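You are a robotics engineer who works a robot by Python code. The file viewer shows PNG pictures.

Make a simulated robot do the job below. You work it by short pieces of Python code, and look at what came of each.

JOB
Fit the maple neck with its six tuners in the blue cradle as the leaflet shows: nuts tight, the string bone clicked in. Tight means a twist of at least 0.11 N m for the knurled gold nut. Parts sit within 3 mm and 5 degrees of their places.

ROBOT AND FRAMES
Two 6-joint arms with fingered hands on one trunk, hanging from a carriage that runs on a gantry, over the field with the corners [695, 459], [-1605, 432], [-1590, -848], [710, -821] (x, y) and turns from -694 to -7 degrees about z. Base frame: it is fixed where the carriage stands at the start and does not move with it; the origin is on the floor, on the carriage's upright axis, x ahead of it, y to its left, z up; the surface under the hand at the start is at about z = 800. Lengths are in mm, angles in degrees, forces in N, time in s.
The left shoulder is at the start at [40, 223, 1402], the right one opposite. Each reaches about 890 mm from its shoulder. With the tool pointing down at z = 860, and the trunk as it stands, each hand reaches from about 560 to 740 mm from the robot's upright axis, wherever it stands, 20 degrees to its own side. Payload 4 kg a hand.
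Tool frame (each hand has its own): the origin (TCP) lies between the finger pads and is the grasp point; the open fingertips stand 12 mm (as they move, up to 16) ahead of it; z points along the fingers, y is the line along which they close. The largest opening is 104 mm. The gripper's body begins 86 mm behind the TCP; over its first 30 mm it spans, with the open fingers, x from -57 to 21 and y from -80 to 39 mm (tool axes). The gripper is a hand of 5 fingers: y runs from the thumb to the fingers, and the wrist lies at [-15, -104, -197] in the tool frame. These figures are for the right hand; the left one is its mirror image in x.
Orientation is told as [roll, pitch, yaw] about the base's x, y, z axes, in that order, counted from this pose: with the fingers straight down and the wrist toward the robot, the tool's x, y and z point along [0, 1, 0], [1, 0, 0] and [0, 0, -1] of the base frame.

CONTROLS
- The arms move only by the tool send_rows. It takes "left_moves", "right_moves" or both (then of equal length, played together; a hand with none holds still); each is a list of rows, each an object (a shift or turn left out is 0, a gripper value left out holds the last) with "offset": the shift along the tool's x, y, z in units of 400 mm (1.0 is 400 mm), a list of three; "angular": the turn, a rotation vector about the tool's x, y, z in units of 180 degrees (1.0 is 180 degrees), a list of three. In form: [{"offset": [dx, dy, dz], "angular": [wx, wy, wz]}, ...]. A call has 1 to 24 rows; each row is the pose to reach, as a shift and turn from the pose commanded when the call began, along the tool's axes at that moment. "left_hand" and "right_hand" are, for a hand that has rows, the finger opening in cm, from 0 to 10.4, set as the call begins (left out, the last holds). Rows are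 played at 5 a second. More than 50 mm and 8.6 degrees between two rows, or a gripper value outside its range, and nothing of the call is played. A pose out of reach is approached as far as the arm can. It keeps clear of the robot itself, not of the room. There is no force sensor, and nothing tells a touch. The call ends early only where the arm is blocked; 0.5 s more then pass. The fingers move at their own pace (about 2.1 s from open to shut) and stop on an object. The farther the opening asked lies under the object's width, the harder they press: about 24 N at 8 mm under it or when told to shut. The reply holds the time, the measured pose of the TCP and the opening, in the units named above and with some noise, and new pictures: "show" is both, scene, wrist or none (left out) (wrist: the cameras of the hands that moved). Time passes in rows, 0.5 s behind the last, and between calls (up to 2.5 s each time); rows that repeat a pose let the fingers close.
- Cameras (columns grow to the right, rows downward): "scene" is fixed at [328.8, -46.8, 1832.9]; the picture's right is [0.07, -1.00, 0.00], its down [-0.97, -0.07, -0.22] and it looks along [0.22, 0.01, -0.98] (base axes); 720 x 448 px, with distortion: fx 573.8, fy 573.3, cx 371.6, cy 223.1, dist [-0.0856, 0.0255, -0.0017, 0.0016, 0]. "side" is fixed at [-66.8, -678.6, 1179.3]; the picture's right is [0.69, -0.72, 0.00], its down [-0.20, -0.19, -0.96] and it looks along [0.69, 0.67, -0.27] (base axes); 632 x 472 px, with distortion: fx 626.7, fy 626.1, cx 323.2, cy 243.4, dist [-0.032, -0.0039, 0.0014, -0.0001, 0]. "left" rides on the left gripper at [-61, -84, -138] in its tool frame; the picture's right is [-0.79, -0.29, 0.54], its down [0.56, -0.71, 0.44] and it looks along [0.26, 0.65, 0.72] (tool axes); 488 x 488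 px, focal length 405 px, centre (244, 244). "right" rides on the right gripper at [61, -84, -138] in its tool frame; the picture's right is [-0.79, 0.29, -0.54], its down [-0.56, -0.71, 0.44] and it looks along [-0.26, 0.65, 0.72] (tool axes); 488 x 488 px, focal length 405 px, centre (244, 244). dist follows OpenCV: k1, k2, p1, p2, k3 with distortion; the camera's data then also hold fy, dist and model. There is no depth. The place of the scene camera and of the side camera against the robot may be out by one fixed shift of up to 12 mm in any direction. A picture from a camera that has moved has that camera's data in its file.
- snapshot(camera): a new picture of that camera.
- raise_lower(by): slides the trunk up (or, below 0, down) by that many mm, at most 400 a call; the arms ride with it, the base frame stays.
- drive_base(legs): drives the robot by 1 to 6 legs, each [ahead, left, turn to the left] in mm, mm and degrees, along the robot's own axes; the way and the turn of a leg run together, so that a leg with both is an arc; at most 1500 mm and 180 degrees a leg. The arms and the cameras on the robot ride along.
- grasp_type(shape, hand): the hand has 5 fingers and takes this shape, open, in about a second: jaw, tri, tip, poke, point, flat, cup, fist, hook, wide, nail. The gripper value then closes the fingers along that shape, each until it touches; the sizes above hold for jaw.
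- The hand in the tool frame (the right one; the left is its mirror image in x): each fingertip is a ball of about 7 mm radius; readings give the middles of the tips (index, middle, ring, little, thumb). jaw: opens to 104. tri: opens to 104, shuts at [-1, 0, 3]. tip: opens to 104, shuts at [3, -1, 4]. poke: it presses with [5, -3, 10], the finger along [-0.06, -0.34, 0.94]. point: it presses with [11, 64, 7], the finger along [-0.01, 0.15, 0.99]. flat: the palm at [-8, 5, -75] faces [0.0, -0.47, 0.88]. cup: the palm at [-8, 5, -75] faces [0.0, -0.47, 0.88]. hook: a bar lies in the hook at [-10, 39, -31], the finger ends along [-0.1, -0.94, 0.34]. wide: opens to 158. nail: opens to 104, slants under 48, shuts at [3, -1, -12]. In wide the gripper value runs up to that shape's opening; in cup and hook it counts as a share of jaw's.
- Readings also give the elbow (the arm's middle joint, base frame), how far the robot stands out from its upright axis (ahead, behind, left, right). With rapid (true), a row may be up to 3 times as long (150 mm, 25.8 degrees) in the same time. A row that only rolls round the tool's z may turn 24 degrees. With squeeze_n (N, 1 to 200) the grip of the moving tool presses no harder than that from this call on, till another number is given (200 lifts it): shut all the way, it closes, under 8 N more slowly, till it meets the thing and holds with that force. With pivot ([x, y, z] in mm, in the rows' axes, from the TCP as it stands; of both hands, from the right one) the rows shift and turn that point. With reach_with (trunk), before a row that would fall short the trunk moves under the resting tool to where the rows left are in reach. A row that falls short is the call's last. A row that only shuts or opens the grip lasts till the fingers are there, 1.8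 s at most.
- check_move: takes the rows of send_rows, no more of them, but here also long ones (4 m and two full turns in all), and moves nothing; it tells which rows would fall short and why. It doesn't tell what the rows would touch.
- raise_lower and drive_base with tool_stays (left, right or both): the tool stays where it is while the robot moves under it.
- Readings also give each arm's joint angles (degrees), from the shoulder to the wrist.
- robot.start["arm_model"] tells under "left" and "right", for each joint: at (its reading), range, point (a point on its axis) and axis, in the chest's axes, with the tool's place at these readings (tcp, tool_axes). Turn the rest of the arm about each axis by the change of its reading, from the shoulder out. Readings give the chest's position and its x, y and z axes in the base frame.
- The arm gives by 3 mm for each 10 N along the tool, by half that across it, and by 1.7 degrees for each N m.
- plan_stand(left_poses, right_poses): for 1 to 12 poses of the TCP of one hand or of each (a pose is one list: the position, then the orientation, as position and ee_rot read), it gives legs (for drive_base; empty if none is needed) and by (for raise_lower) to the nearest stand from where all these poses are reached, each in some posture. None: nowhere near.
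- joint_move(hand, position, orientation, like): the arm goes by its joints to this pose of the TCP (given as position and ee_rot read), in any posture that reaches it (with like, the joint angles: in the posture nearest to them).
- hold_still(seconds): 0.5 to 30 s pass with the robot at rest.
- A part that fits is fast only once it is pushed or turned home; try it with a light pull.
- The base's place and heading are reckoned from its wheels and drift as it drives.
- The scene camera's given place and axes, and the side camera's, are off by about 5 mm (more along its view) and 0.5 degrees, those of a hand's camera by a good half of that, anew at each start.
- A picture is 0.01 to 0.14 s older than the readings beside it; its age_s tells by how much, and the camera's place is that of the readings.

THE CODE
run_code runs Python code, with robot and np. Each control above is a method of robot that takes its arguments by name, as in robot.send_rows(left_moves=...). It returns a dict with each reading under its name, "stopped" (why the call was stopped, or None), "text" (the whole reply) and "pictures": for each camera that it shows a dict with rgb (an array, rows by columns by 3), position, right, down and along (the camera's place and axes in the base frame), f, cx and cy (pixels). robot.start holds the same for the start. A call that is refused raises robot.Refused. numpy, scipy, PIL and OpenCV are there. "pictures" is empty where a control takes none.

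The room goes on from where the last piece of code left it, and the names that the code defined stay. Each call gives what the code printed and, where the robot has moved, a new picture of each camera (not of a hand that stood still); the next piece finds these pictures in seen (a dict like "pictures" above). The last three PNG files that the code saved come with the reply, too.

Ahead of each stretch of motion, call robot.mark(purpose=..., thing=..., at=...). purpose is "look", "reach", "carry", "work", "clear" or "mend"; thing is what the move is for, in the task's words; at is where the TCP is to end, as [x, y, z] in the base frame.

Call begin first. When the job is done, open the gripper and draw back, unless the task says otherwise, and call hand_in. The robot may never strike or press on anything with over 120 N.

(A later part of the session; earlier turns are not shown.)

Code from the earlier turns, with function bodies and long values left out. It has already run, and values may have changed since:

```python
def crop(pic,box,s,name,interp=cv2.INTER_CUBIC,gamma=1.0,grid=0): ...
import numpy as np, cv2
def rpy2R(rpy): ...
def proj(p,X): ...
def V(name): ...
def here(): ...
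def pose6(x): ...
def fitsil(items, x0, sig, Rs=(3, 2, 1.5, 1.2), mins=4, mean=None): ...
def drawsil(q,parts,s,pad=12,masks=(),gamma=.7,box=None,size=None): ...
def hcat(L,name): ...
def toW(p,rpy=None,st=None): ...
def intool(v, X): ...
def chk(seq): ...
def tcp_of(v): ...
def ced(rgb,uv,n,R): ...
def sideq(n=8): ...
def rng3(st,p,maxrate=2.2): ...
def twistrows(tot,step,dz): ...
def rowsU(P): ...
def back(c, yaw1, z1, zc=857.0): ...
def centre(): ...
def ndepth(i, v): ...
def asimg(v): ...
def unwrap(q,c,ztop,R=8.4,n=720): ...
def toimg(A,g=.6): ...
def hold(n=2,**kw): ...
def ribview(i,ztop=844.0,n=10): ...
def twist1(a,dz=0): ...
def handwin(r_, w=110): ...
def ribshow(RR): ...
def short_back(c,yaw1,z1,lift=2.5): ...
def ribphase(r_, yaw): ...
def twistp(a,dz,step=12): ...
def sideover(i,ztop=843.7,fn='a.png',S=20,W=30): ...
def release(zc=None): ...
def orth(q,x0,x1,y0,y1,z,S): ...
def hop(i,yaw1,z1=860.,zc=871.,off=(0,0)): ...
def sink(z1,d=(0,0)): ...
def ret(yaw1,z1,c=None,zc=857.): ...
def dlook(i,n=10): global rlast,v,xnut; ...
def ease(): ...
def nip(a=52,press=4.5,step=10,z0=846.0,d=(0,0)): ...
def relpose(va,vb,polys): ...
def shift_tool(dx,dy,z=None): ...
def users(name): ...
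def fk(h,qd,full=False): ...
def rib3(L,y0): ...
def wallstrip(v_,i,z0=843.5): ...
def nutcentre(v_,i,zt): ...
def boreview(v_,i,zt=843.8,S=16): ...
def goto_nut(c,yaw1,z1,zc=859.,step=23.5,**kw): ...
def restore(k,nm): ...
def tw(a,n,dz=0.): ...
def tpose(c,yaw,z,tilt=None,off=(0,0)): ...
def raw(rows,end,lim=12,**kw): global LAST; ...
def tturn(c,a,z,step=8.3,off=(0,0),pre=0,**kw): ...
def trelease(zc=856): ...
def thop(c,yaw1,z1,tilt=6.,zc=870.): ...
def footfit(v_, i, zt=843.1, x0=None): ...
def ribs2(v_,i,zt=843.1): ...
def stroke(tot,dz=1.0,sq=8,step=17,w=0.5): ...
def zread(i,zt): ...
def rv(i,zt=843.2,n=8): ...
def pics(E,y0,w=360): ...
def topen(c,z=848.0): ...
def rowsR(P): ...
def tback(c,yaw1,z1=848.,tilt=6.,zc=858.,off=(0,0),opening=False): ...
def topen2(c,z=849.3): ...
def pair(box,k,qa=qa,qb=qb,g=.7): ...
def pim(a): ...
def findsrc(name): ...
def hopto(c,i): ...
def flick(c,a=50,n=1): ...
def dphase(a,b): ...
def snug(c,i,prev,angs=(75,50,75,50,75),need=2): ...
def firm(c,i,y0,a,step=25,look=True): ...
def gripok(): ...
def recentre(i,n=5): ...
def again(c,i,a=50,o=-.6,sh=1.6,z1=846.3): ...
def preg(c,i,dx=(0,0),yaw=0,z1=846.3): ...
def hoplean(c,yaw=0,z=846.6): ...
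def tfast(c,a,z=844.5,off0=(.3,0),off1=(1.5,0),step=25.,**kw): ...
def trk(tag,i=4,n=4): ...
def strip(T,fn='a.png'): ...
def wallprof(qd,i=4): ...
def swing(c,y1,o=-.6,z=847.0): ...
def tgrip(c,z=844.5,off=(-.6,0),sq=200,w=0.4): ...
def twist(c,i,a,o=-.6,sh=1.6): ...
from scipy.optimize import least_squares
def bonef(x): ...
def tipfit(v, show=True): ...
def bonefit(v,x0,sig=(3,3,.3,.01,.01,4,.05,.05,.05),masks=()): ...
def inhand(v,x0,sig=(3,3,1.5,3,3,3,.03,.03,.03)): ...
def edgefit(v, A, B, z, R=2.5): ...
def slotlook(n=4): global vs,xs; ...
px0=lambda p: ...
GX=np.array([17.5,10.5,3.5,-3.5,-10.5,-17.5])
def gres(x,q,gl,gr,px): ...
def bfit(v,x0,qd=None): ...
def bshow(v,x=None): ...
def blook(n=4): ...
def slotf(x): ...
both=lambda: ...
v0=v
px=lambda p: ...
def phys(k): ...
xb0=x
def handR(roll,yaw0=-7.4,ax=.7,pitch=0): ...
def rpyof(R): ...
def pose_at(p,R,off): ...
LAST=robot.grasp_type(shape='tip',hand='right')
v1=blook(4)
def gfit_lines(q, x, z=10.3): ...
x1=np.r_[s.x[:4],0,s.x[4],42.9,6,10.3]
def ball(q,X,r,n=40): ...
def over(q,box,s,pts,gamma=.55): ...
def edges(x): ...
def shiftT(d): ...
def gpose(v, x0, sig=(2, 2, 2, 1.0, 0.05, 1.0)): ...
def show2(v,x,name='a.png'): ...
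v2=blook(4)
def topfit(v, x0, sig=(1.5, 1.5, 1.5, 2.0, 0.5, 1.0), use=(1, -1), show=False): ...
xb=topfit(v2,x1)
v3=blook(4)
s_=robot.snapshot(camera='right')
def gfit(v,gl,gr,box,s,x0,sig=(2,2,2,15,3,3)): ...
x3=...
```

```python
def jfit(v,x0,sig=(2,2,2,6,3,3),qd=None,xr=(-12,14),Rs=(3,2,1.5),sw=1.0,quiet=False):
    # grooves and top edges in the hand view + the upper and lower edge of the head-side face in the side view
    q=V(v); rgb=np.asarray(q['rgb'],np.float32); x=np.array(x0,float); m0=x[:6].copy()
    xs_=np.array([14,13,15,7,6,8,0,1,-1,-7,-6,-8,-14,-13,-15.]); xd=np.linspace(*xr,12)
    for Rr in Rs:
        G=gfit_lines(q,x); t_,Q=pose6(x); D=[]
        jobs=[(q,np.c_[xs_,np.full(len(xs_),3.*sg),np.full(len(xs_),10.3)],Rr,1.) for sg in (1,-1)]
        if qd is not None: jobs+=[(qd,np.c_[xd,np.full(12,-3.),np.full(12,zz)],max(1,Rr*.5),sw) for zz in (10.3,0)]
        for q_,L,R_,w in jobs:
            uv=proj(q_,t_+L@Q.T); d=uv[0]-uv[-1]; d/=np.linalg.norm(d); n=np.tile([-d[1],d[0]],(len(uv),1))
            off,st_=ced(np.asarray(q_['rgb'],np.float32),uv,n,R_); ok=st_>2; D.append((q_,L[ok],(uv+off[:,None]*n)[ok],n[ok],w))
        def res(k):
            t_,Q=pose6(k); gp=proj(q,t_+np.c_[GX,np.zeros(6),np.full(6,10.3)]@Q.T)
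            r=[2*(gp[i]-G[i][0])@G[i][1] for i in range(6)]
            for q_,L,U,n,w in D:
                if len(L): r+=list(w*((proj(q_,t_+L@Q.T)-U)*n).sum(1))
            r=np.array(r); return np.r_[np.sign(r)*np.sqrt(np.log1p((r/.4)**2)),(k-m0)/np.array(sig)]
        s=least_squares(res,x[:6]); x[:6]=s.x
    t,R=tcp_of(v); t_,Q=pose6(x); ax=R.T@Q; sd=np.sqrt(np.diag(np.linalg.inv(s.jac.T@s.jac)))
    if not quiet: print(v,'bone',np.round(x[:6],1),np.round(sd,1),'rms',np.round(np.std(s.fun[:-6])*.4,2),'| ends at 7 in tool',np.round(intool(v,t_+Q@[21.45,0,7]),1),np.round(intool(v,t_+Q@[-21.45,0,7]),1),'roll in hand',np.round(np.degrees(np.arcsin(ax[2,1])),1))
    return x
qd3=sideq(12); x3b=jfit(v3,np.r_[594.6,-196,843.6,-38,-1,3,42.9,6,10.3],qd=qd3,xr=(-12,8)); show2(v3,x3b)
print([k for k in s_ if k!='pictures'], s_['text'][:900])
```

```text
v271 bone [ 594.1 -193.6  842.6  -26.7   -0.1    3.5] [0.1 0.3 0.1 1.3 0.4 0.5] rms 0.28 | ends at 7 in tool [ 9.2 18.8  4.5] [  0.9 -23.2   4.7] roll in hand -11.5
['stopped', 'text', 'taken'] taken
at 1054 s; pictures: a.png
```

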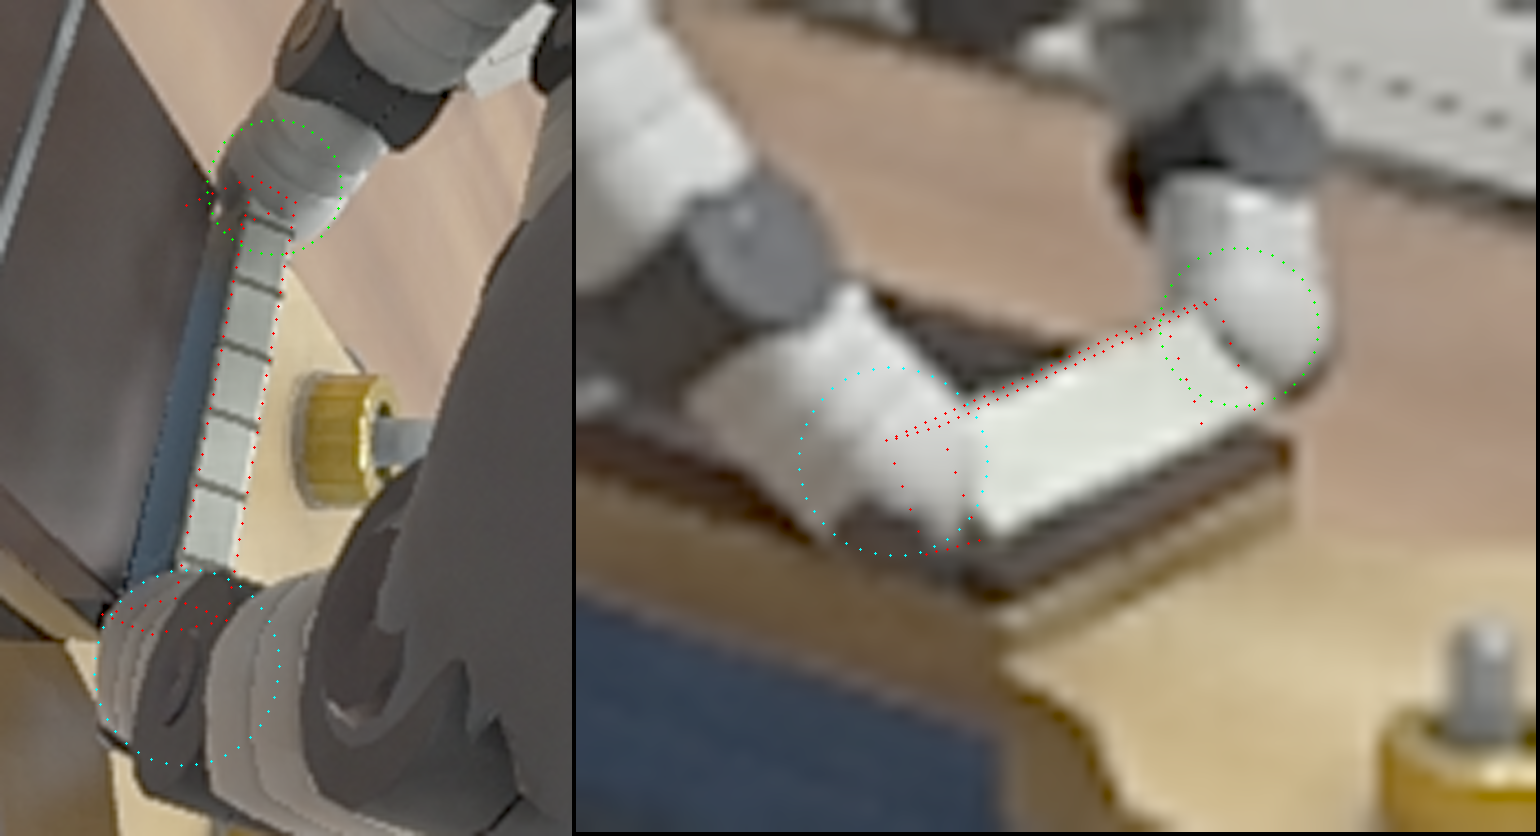

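```python
g=here(); P=[g+np.r_[0,-dz*.15,dz,0,0,0] for dz in (2,5,9,12)]
robot.mark(purpose='mend',thing='string bone',at=[float(a) for a in P[-1][:3]])
r=raw(rowsR(P),P[-1],squeeze_n=1)
v4=blook(4); qd=sideq(8); x0=x3b+np.r_[0,-1,9.5,-6,0,0,0,0,0]; show2(v4,x0); crop(V(v4),(190,250,270,400),6,'b.png',gamma=.5)
```

```text
t1055.3 yaw -6 z 867.2 err(tool) [-0.2  0.5 -0.7] [-0.1  0.1 -0.1] w 25.4 tips [[7.2, 19.0, 5.8], [-10.3, -3.7, -49.9], [-0.8, -28.5, 4.0]] tip z [859.5, 912.1, 861.7]
v272 tcp [ 594.7 -192.8  864.9]
at 1055 s; pictures: scene, right, side, a.png, b.png
```

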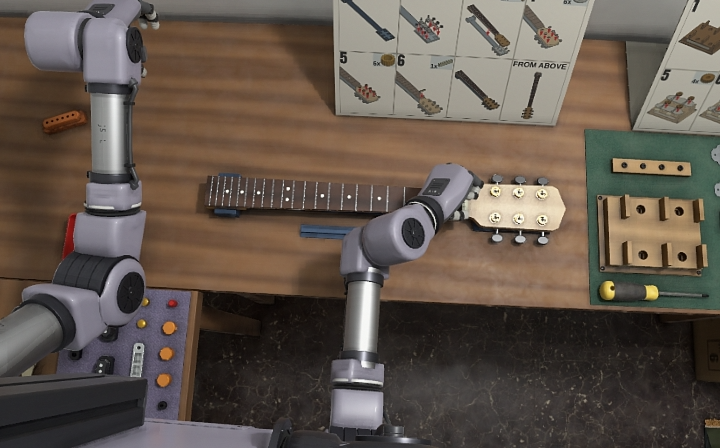

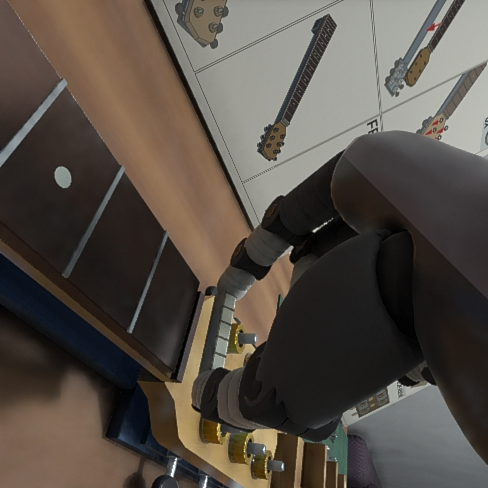

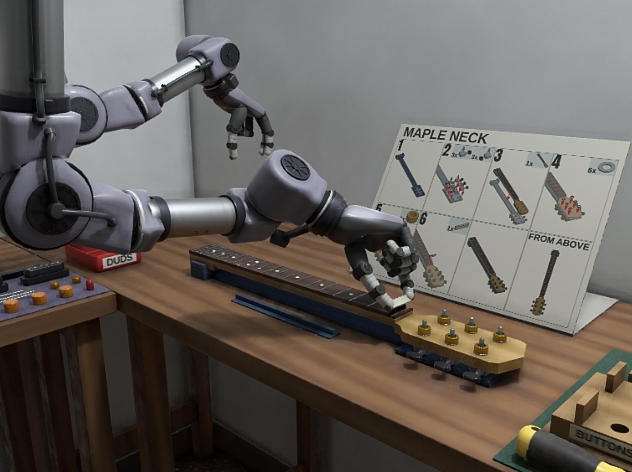

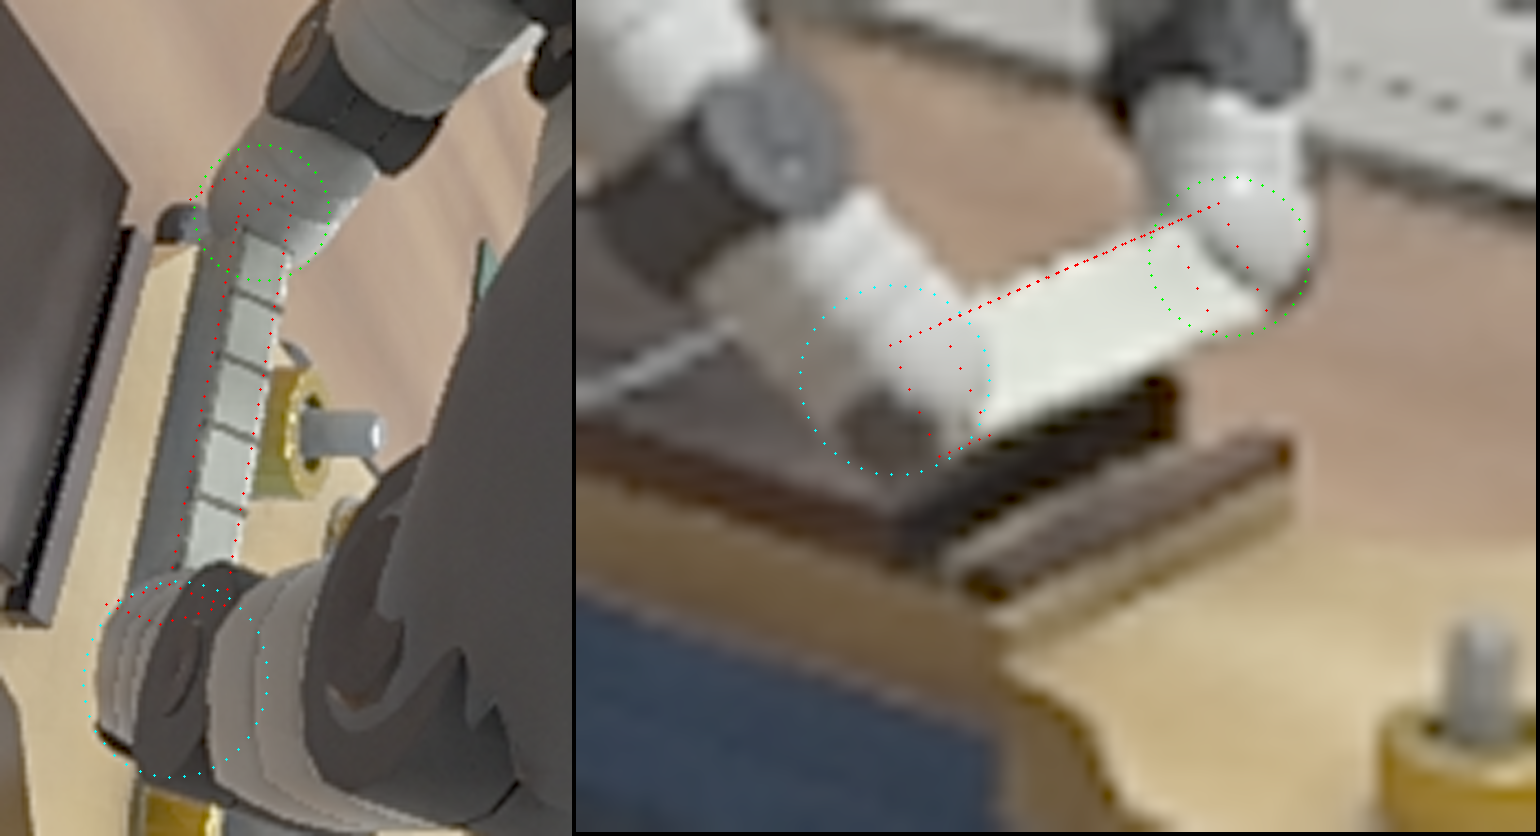

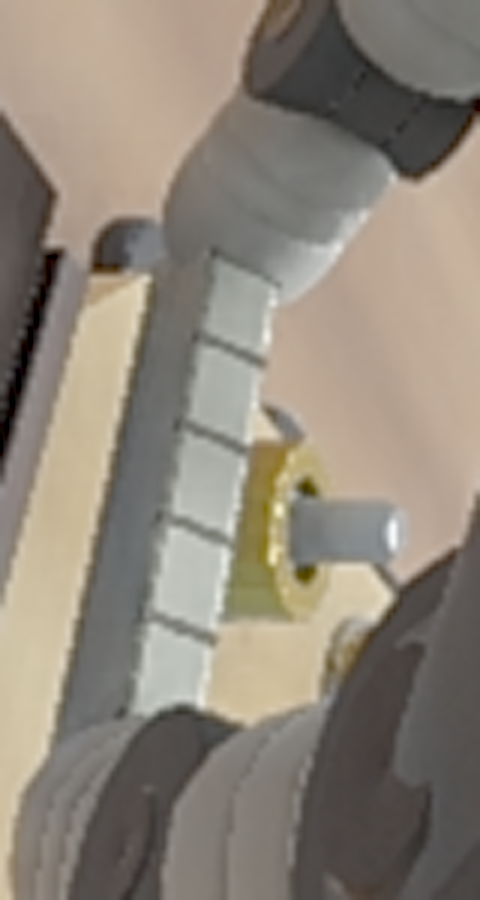

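```python
v5=blook(6); a=crop(V(v4),(180,250,270,430),5,None,gamma=.5); b=crop(V(v5),(180,250,270,430),5,None,gamma=.5)
d=np.clip(128+2*(a.astype(float)-b),0,255).astype(np.uint8); hcat([a,b,d],'b.png')
def jfit(v,x0,sig=(2,2,2,6,3,3),qd=None,xr=(-10,9),Rs=(3,2,1.5),sw=1.0,gi=(1,2,3,4),foot=True,quiet=False):
    q=V(v); x=np.array(x0,float); m0=x[:6].copy()
    xs_=np.array([14,13,15,7,6,8,0,1,-1,-7,-6,-8,-14,-13,-15.]); xd=np.linspace(*xr,12)
    for Rr in Rs:
        G=gfit_lines(q,x); t_,Q=pose6(x); D=[]
        jobs=[(q,np.c_[xs_,np.full(len(xs_),3.*sg),np.full(len(xs_),10.3)],Rr,1.) for sg in (1,-1)]
        if foot: jobs.append((q,np.c_[xs_,np.full(len(xs_),3.),np.zeros(len(xs_))],Rr,1.))
        if qd is not None: jobs+=[(qd,np.c_[xd,np.full(12,-3.),np.full(12,zz)],max(1,Rr*.5),sw) for zz in (10.3,0)]
        for q_,L,R_,w in jobs:
            uv=proj(q_,t_+L@Q.T); d=uv[0]-uv[-1]; d/=np.linalg.norm(d); n=np.tile([-d[1],d[0]],(len(uv),1))
            off,st_=ced(np.asarray(q_['rgb'],np.float32),uv,n,R_); ok=st_>2; D.append((q_,L[ok],(uv+off[:,None]*n)[ok],n[ok],w))
        def res(k):
            t_,Q=pose6(k); gp=proj(q,t_+np.c_[GX,np.zeros(6),np.full(6,10.3)]@Q.T)
            r=[2*(gp[i]-G[i][0])@G[i][1] for i in gi]
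            for q_,L,U,n,w in D:
                if len(L): r+=list(w*((proj(q_,t_+L@Q.T)-U)*n).sum(1))
            r=np.array(r); return np.r_[np.sign(r)*np.sqrt(np.log1p((r/.4)**2)),(k-m0)/np.array(sig)]
        s=least_squares(res,x[:6]); x[:6]=s.x
    t,R=tcp_of(v); t_,Q=pose6(x); ax=R.T@Q; sd=np.sqrt(np.diag(np.linalg.inv(s.jac.T@s.jac)))
    if not quiet: print(v,'bone',np.round(x[:6],1),np.round(sd,1),'rms',np.round(np.std(s.fun[:-6])*.4,2),'| ends at 7 in tool',np.round(intool(v,t_+Q@[21.45,0,7]),1),np.round(intool(v,t_+Q@[-21.45,0,7]),1),'roll in hand',np.round(np.degrees(np.arcsin(ax[2,1])),1))
    return x
qd=sideq(12)
xg=gfit(v5,[(213,250),(198,337),(182,424),(164,516),(147,615),None],[(279,287),(265,363),(250,452),(233,544),(215,640),None],(190,250),6,x0)
x5=jfit(v5,xg,qd=qd); show2(v5,x5)
```

```text
v273 tcp [ 594.7 -192.8  864.9]
v273 bone [ 593.  -198.   851.6  -33.6   -0.2    3.2] [0.7 1.1 0.6 1.6 0.9 0.8] | ends at 7 in tool [ 7.3 18.8  6.7] [ -0.7 -23.3   6.8] roll in hand -4.4
v273 bone [ 591.6 -196.2  853.2  -35.     1.     2. ] [0.2 0.2 0.1 0.5 0.6 0.5] rms 0.28 | ends at 7 in tool [ 7.5 17.6  4.8] [  0.  -24.7   4. ] roll in hand -3.0
at 1055 s; pictures: b.png, a.png
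```

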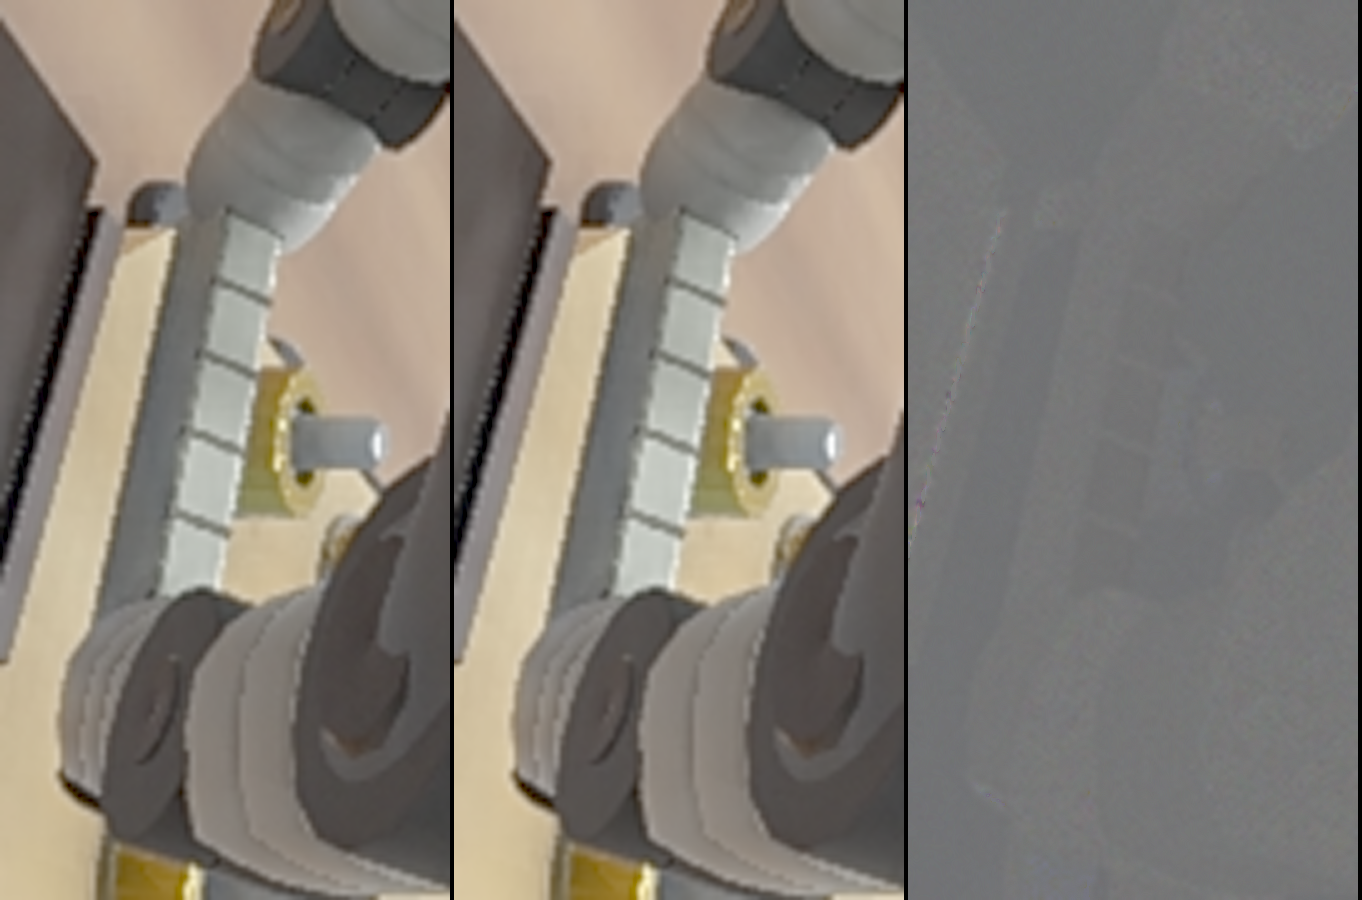

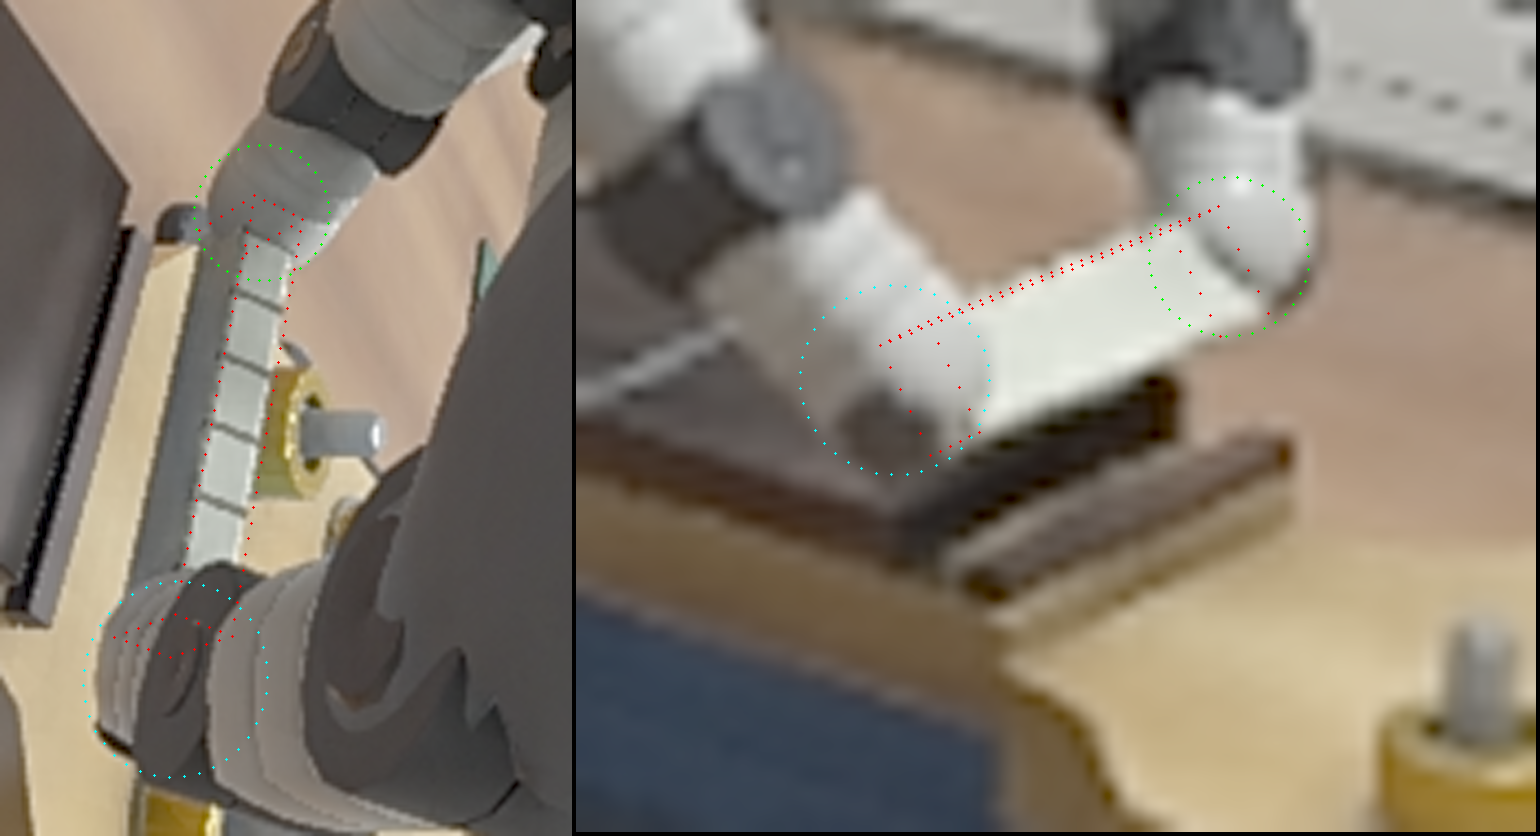

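```python
offB=np.array([3.7,-.7,4.2]); g0=here(); p0=g0[:3]+rpy2R(g0[3:])@offB; print(p0)
p1=np.array([594.3,-192.0,858.5])
P=[pose_at(p0+(p1-p0)*s_,handR(-38+34.5*s_,yaw0=-7.4-1.6*s_),offB) for s_ in (.03,.12,.3,.52,.74,.92,1)]
robot.mark(purpose='carry',thing='string bone',at=[float(a) for a in P[-1][:3]])
r=raw(rowsR(P),P[-1],right_hand=3.75,squeeze_n=8)
v6=blook(6); qd=sideq(12); t,R=tcp_of(v6); x0=np.r_[t+R@(offB+[0,0,7]),0,0,1,42.9,6,10.3]; show2(v6,x0); crop(V(v6),(180,250,270,430),5,'b.png',gamma=.5)
```

```text
[ 594.26 -192.31  861.54]
t1057.1 yaw -9 z 862.9 err(tool) [-0.2  1.7 -0.9] [-0.2  0.1  0.1] w 38.7 tips [[7.8, 25.0, 3.4], [-9.3, -3.9, -47.0], [-0.1, -27.7, 2.7]] tip z [858.5, 909.5, 859.1]
v274 tcp [ 595.3 -195.8  861.2]
at 1057 s; pictures: scene, right, side, a.png, b.png
```

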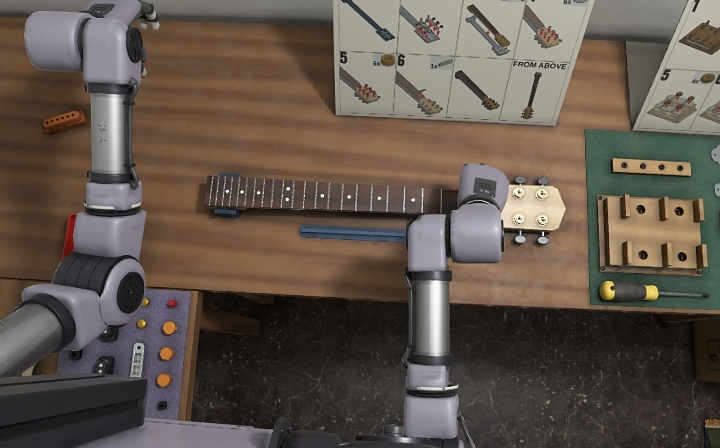

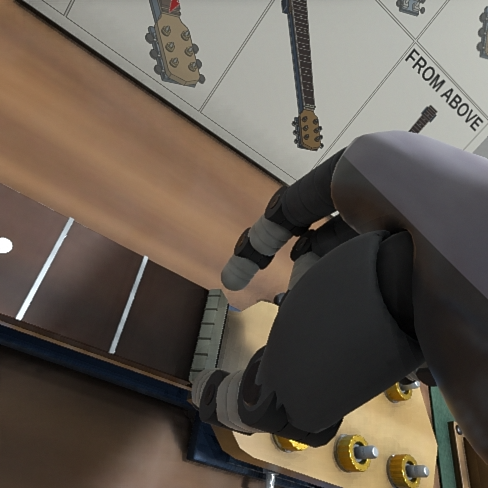

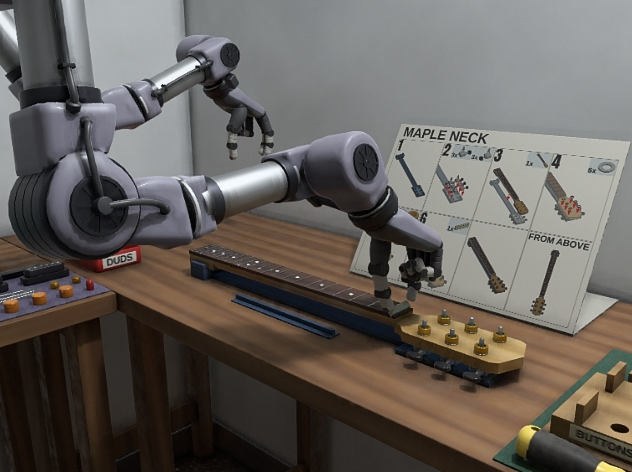

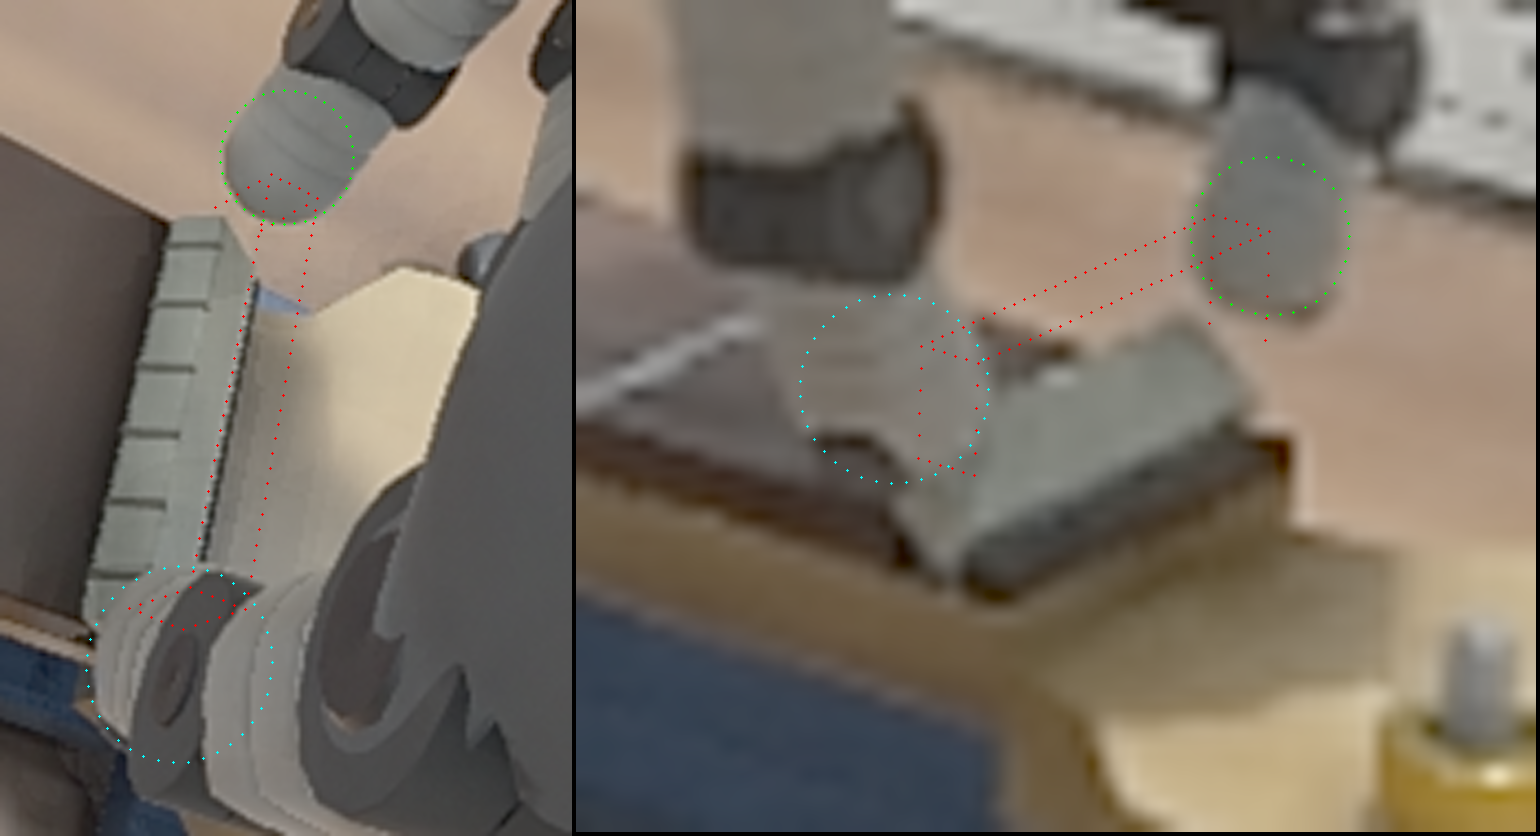

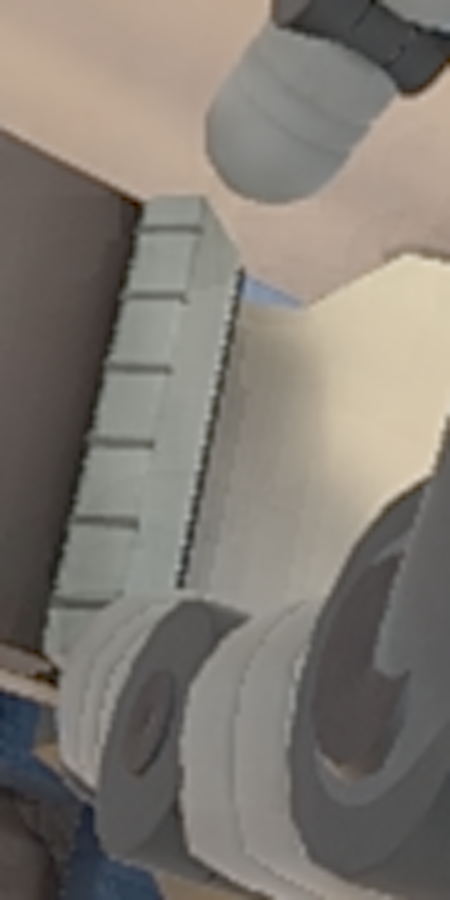

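```python
xg=gfit(v6,[(142,231),(124,295),(108,367),(90,441),(73,520),(54,603)],[(201,227),(187,297),(172,369),(155,444),(138,523),None],(180,250),5,np.r_[594.3,-194.5,842.5,-48,0,.7],sig=(2,2,.5,15,.5,2))
q=V(v6); qd=sideq(12)
t,R=tcp_of(v6)
msk=[]
print(findsrc('silh')[-1][1])
x6,sd,e=fitsil([(q,bonef,())],xg,[2,2,.4,6,.3,2,.02,.02,.02]); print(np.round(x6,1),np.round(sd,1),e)
hcat([drawsil(q,bonef(x6),4.4,box=(165,240,295,420),gamma=.5),drawsil(qd,bonef(x6),16,box=(368,282,428,330),gamma=.55)],'b.png')
t_,Q=pose6(x6)
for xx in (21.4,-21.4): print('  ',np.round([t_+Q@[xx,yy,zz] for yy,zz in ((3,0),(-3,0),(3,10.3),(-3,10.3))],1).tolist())
```

```text
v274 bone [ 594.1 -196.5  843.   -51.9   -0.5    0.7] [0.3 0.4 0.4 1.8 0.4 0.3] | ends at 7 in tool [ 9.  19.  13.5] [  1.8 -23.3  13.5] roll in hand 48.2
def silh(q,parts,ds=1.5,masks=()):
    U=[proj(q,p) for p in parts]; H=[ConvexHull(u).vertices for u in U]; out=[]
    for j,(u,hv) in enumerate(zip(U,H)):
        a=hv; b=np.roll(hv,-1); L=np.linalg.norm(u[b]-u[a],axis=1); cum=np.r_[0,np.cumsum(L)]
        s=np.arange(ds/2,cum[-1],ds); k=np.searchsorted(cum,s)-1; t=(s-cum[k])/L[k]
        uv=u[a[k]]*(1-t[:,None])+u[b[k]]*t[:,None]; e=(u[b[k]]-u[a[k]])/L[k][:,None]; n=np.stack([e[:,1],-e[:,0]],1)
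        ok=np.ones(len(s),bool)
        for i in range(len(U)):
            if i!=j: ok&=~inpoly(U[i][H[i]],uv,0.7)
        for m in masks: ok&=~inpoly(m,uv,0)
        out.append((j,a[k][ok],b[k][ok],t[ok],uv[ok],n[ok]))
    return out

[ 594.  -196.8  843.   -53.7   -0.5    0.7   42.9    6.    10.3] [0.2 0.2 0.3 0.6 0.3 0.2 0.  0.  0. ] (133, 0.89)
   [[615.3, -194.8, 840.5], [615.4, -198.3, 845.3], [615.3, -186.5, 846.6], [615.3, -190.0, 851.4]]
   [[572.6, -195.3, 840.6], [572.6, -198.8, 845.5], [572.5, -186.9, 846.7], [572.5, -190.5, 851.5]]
at 1057 s; pictures: b.png
```

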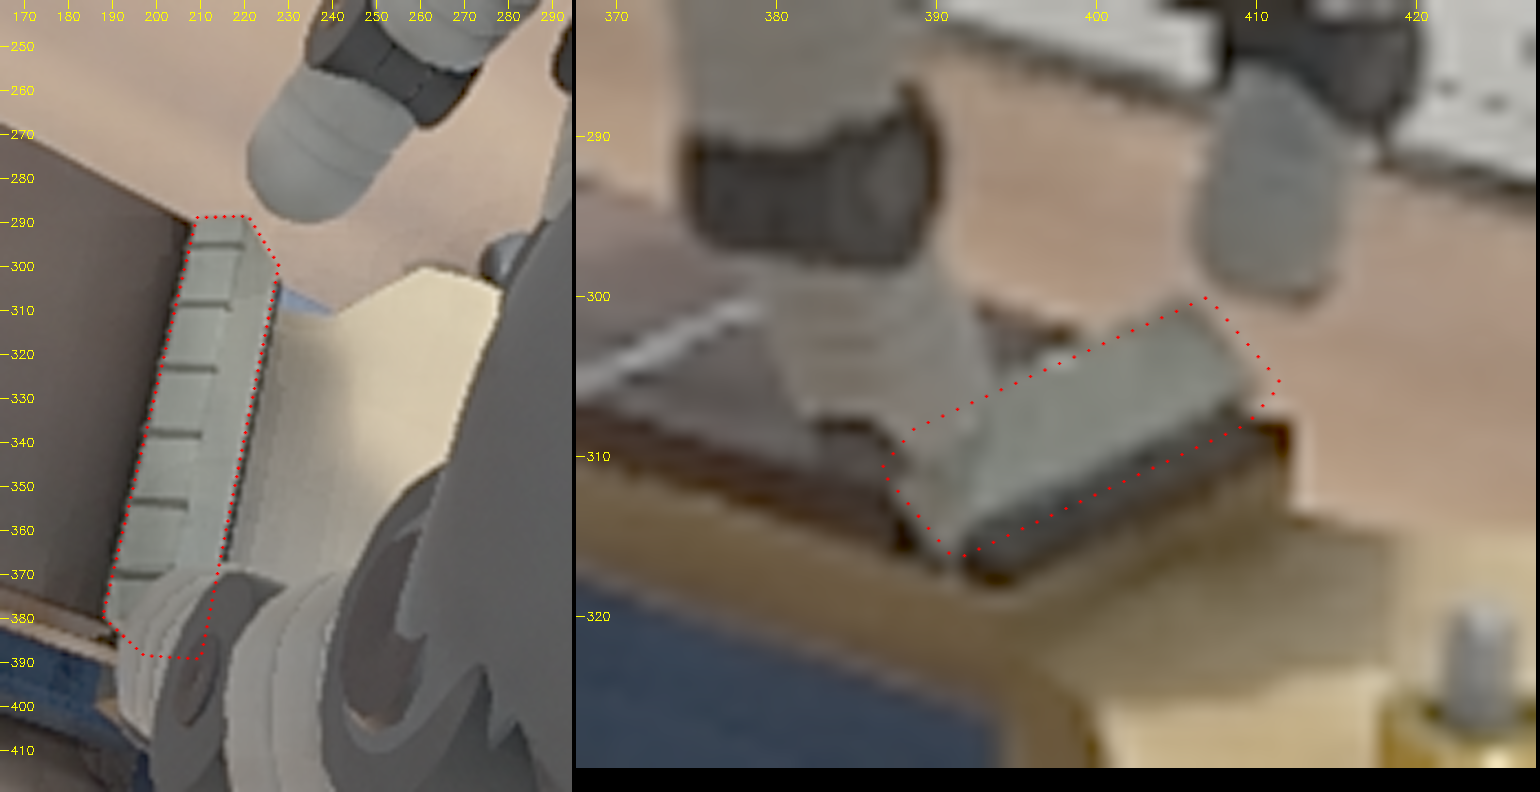

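```python
xb1=np.r_[593.9,-196.3,842.8,-53,0,.7,42.9,6,10.3]; t_,Q=pose6(xb1); CP=np.array([0,-.5,7.8]); PP=t_+Q@CP; print(PP)
offT=np.array([3.7,-.5,3.15]); g0=here(); p0=g0[:3]+rpy2R(g0[3:])@offT; p1=PP+[0,.3,1.5]
P=[pose_at(p0+(p1-p0)*u_,handR(-3.5-39.5*s_,yaw0=-9+1.2*s_,pitch=-1.2*s_),offT) for s_,u_ in ((.12,0),(.3,.02),(.5,.15),(.7,.45),(.87,.75),(.97,.94),(1,1))]
print(chk if 0 else '',robot.check_move(right_moves=rowsR(P))['text'][:40])
robot.mark(purpose='mend',thing='string bone',at=[float(a) for a in P[-1][:3]])
r=raw(rowsR(P),P[-1],right_hand=5.2)
v7=blook(6); show2(v7,xb1); crop(V(v7),(190,250,270,400),6,'b.png',gamma=.5)
```

```text
[ 593.91 -190.37  847.89]
 every row is in reach
right fingertips a
t1059.0 yaw -5 z 854.2 err(tool) [ 0.9  0.  -1.8] [-0.1  0.2  0.2] w 51.5 tips [[7.2, 31.3, 4.4], [-9.3, -3.9, -47.0], [0.0, -34.0, 3.1]] tip z [847.9, 892.4, 846.1]
v275 tcp [ 595.5 -189.8  851.4]
at 1059 s; pictures: scene, right, side, a.png, b.png
```

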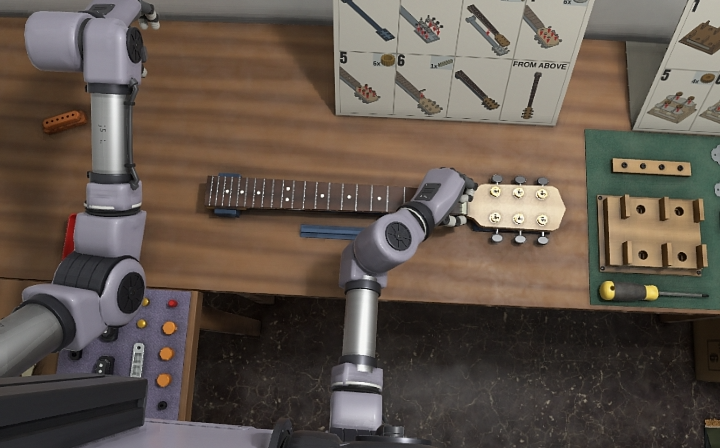

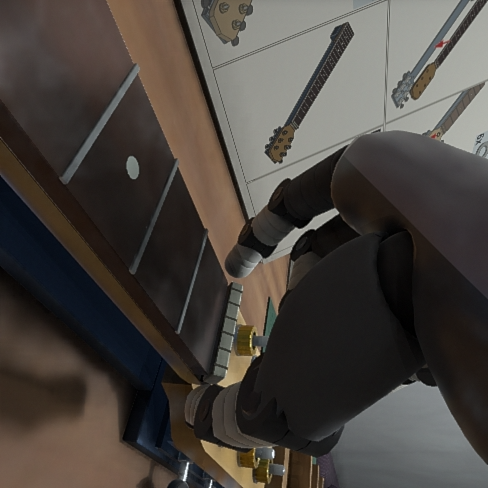

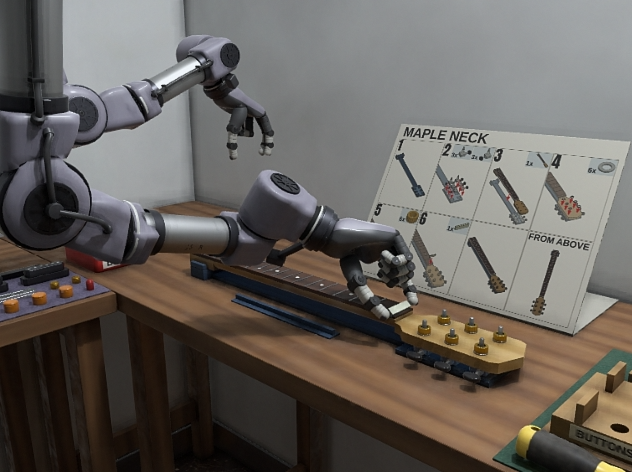

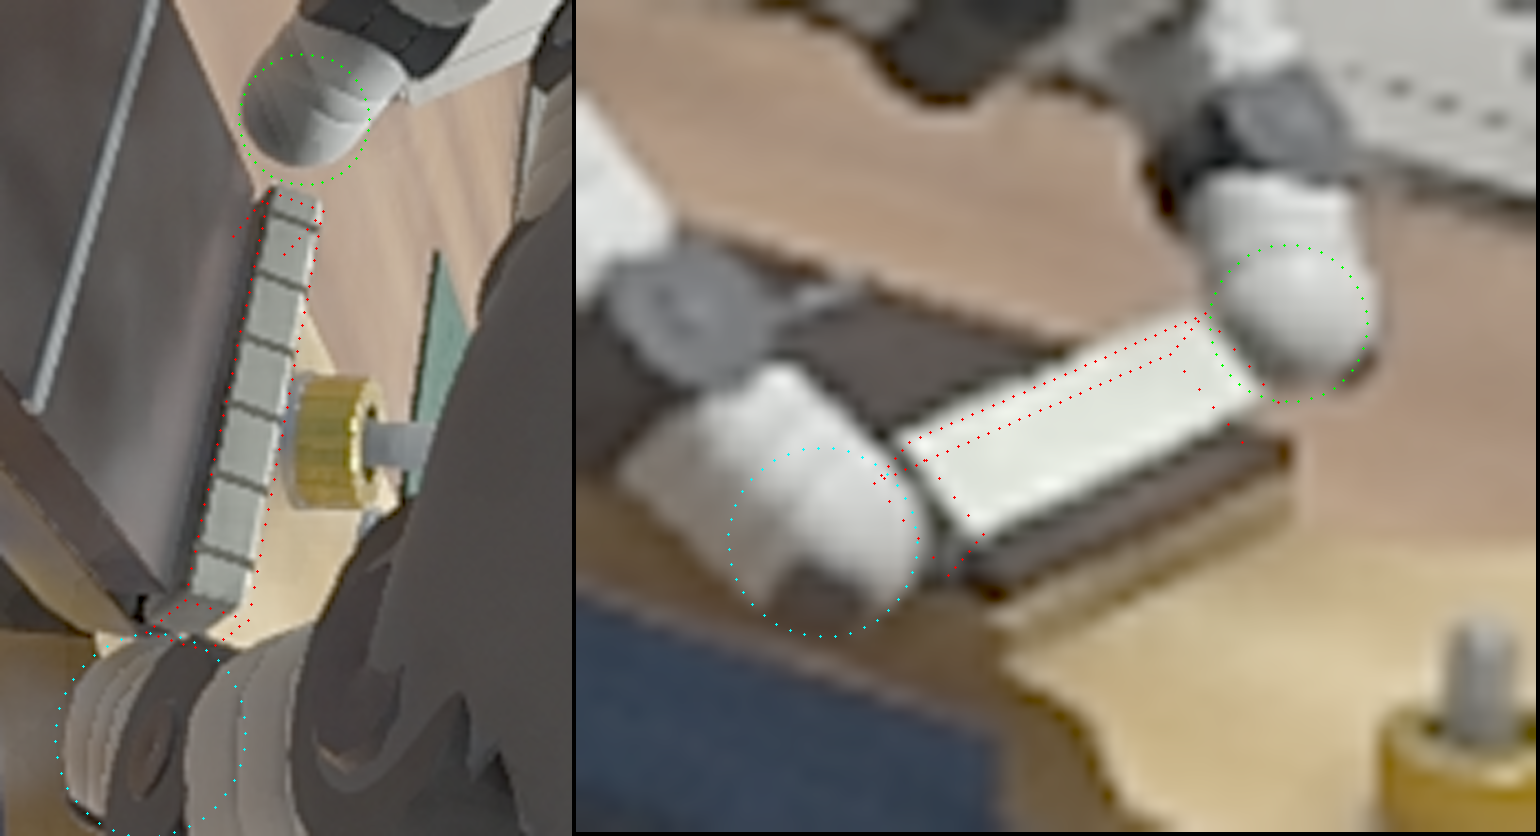

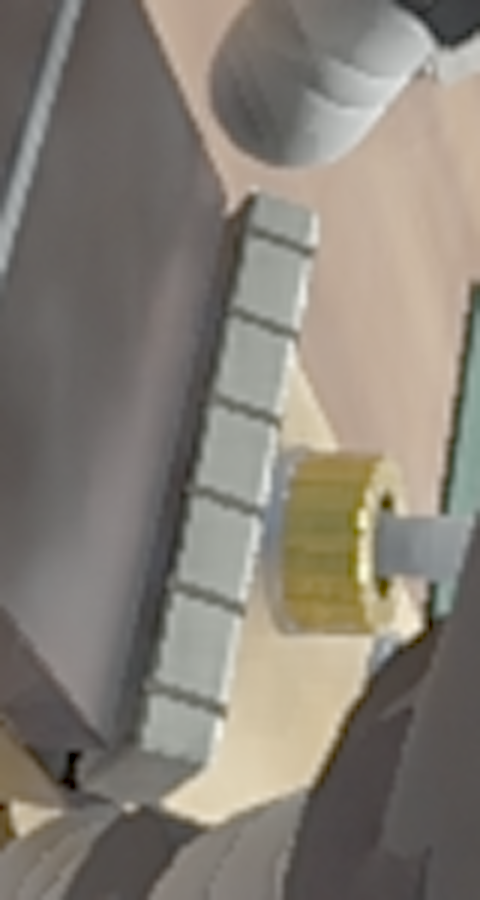

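```python
qd=sideq(12)
x7=jfit(v7,xb1+np.r_[.8,0,0,0,0,0,0,0,0],sig=(2,2,2,2,.5,1),qd=qd,xr=(-16,16),gi=range(6),foot=False)
x7g=gfit(v7,[(249,231),(230,315),(213,401),(193,492),(172,588),(149,688)],[(315,254),(298,337),(281,422),(263,514),(245,609),(225,714)],(190,250),6,xb1,sig=(2,2,1,2,.5,1))
for x in (x7,x7g):
    t_,Q=pose6(x); print(np.round([intool(v7,t_+Q@(CP+[e,0,0])) for e in (21.45,-21.45)],1))
def ballfit(q,X0,rad,a0,a1,fixr=True):
    rgb=np.asarray(q['rgb'],np.float32); th=np.radians(np.arange(a0,a1,5.)); n=np.c_[np.cos(th),np.sin(th)]
    u=proj(q,X0)[0]; rp=np.linalg.norm(ball(q,X0,rad,4)[0]-u); k=np.r_[u,rp]
    for Rr in ((5,3,1.5) if q['cam']=='right' else (1.6,1.2)):
        uv=k[:2]+k[2]*n; off,s=ced(rgb,uv,n,Rr); ok=s>4; U=(uv+off[:,None]*n)[ok]
        k=least_squares(lambda k:np.r_[np.linalg.norm(U-k[:2],axis=1)-k[2],(k[2]-rp)*1.],k,loss='cauchy',f_scale=.4).x
    return k,rp,u
t,R=tcp_of(v7); T=np.array(LAST['right_fingertips']); q=V(v7)
print('index hand view',ballfit(q,t+R@T[0],6.7,40,200))
print('index side',ballfit(qd,t+R@T[0],6.7,-20,150)); print('thumb side',ballfit(qd,t+R@T[4],7.7,-60,70))
show2(v7,x7)
```

```text
v275 bone [ 594.6 -194.7  842.7  -50.4   -0.5    0.6] [0.1 0.4 0.2 1.8 0.4 0.4] rms 0.36 | ends at 7 in tool [ 6.2 19.8  3.2] [  0.  -22.6   2.3] roll in hand 7.1
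v275 bone [ 594.8 -195.3  842.7  -50.4   -1.     1. ] [0.4 0.7 0.3 1.3 0.4 0.4] | ends at 7 in tool [ 5.9 20.   3.5] [ -0.5 -22.4   2.8] roll in hand 7.2
[[  5.8  19.9   2.3]
 [ -0.4 -22.6   1.5]]
[[  5.5  20.1   2.6]
 [ -0.9 -22.4   2. ]]
index hand view (array([238.67, 263.37,  14.42]), np.float64(14.130024132124504), array([238.65, 266.68]))
index side (array([412.34, 299.58,   5.12]), np.float64(4.713457564183343), array([412.03, 300.73]))
thumb side (array([383.49, 314.01,   5.66]), np.float64(5.67373167742768), array([382.93, 314.4 ]))
at 1059 s; pictures: a.png
```

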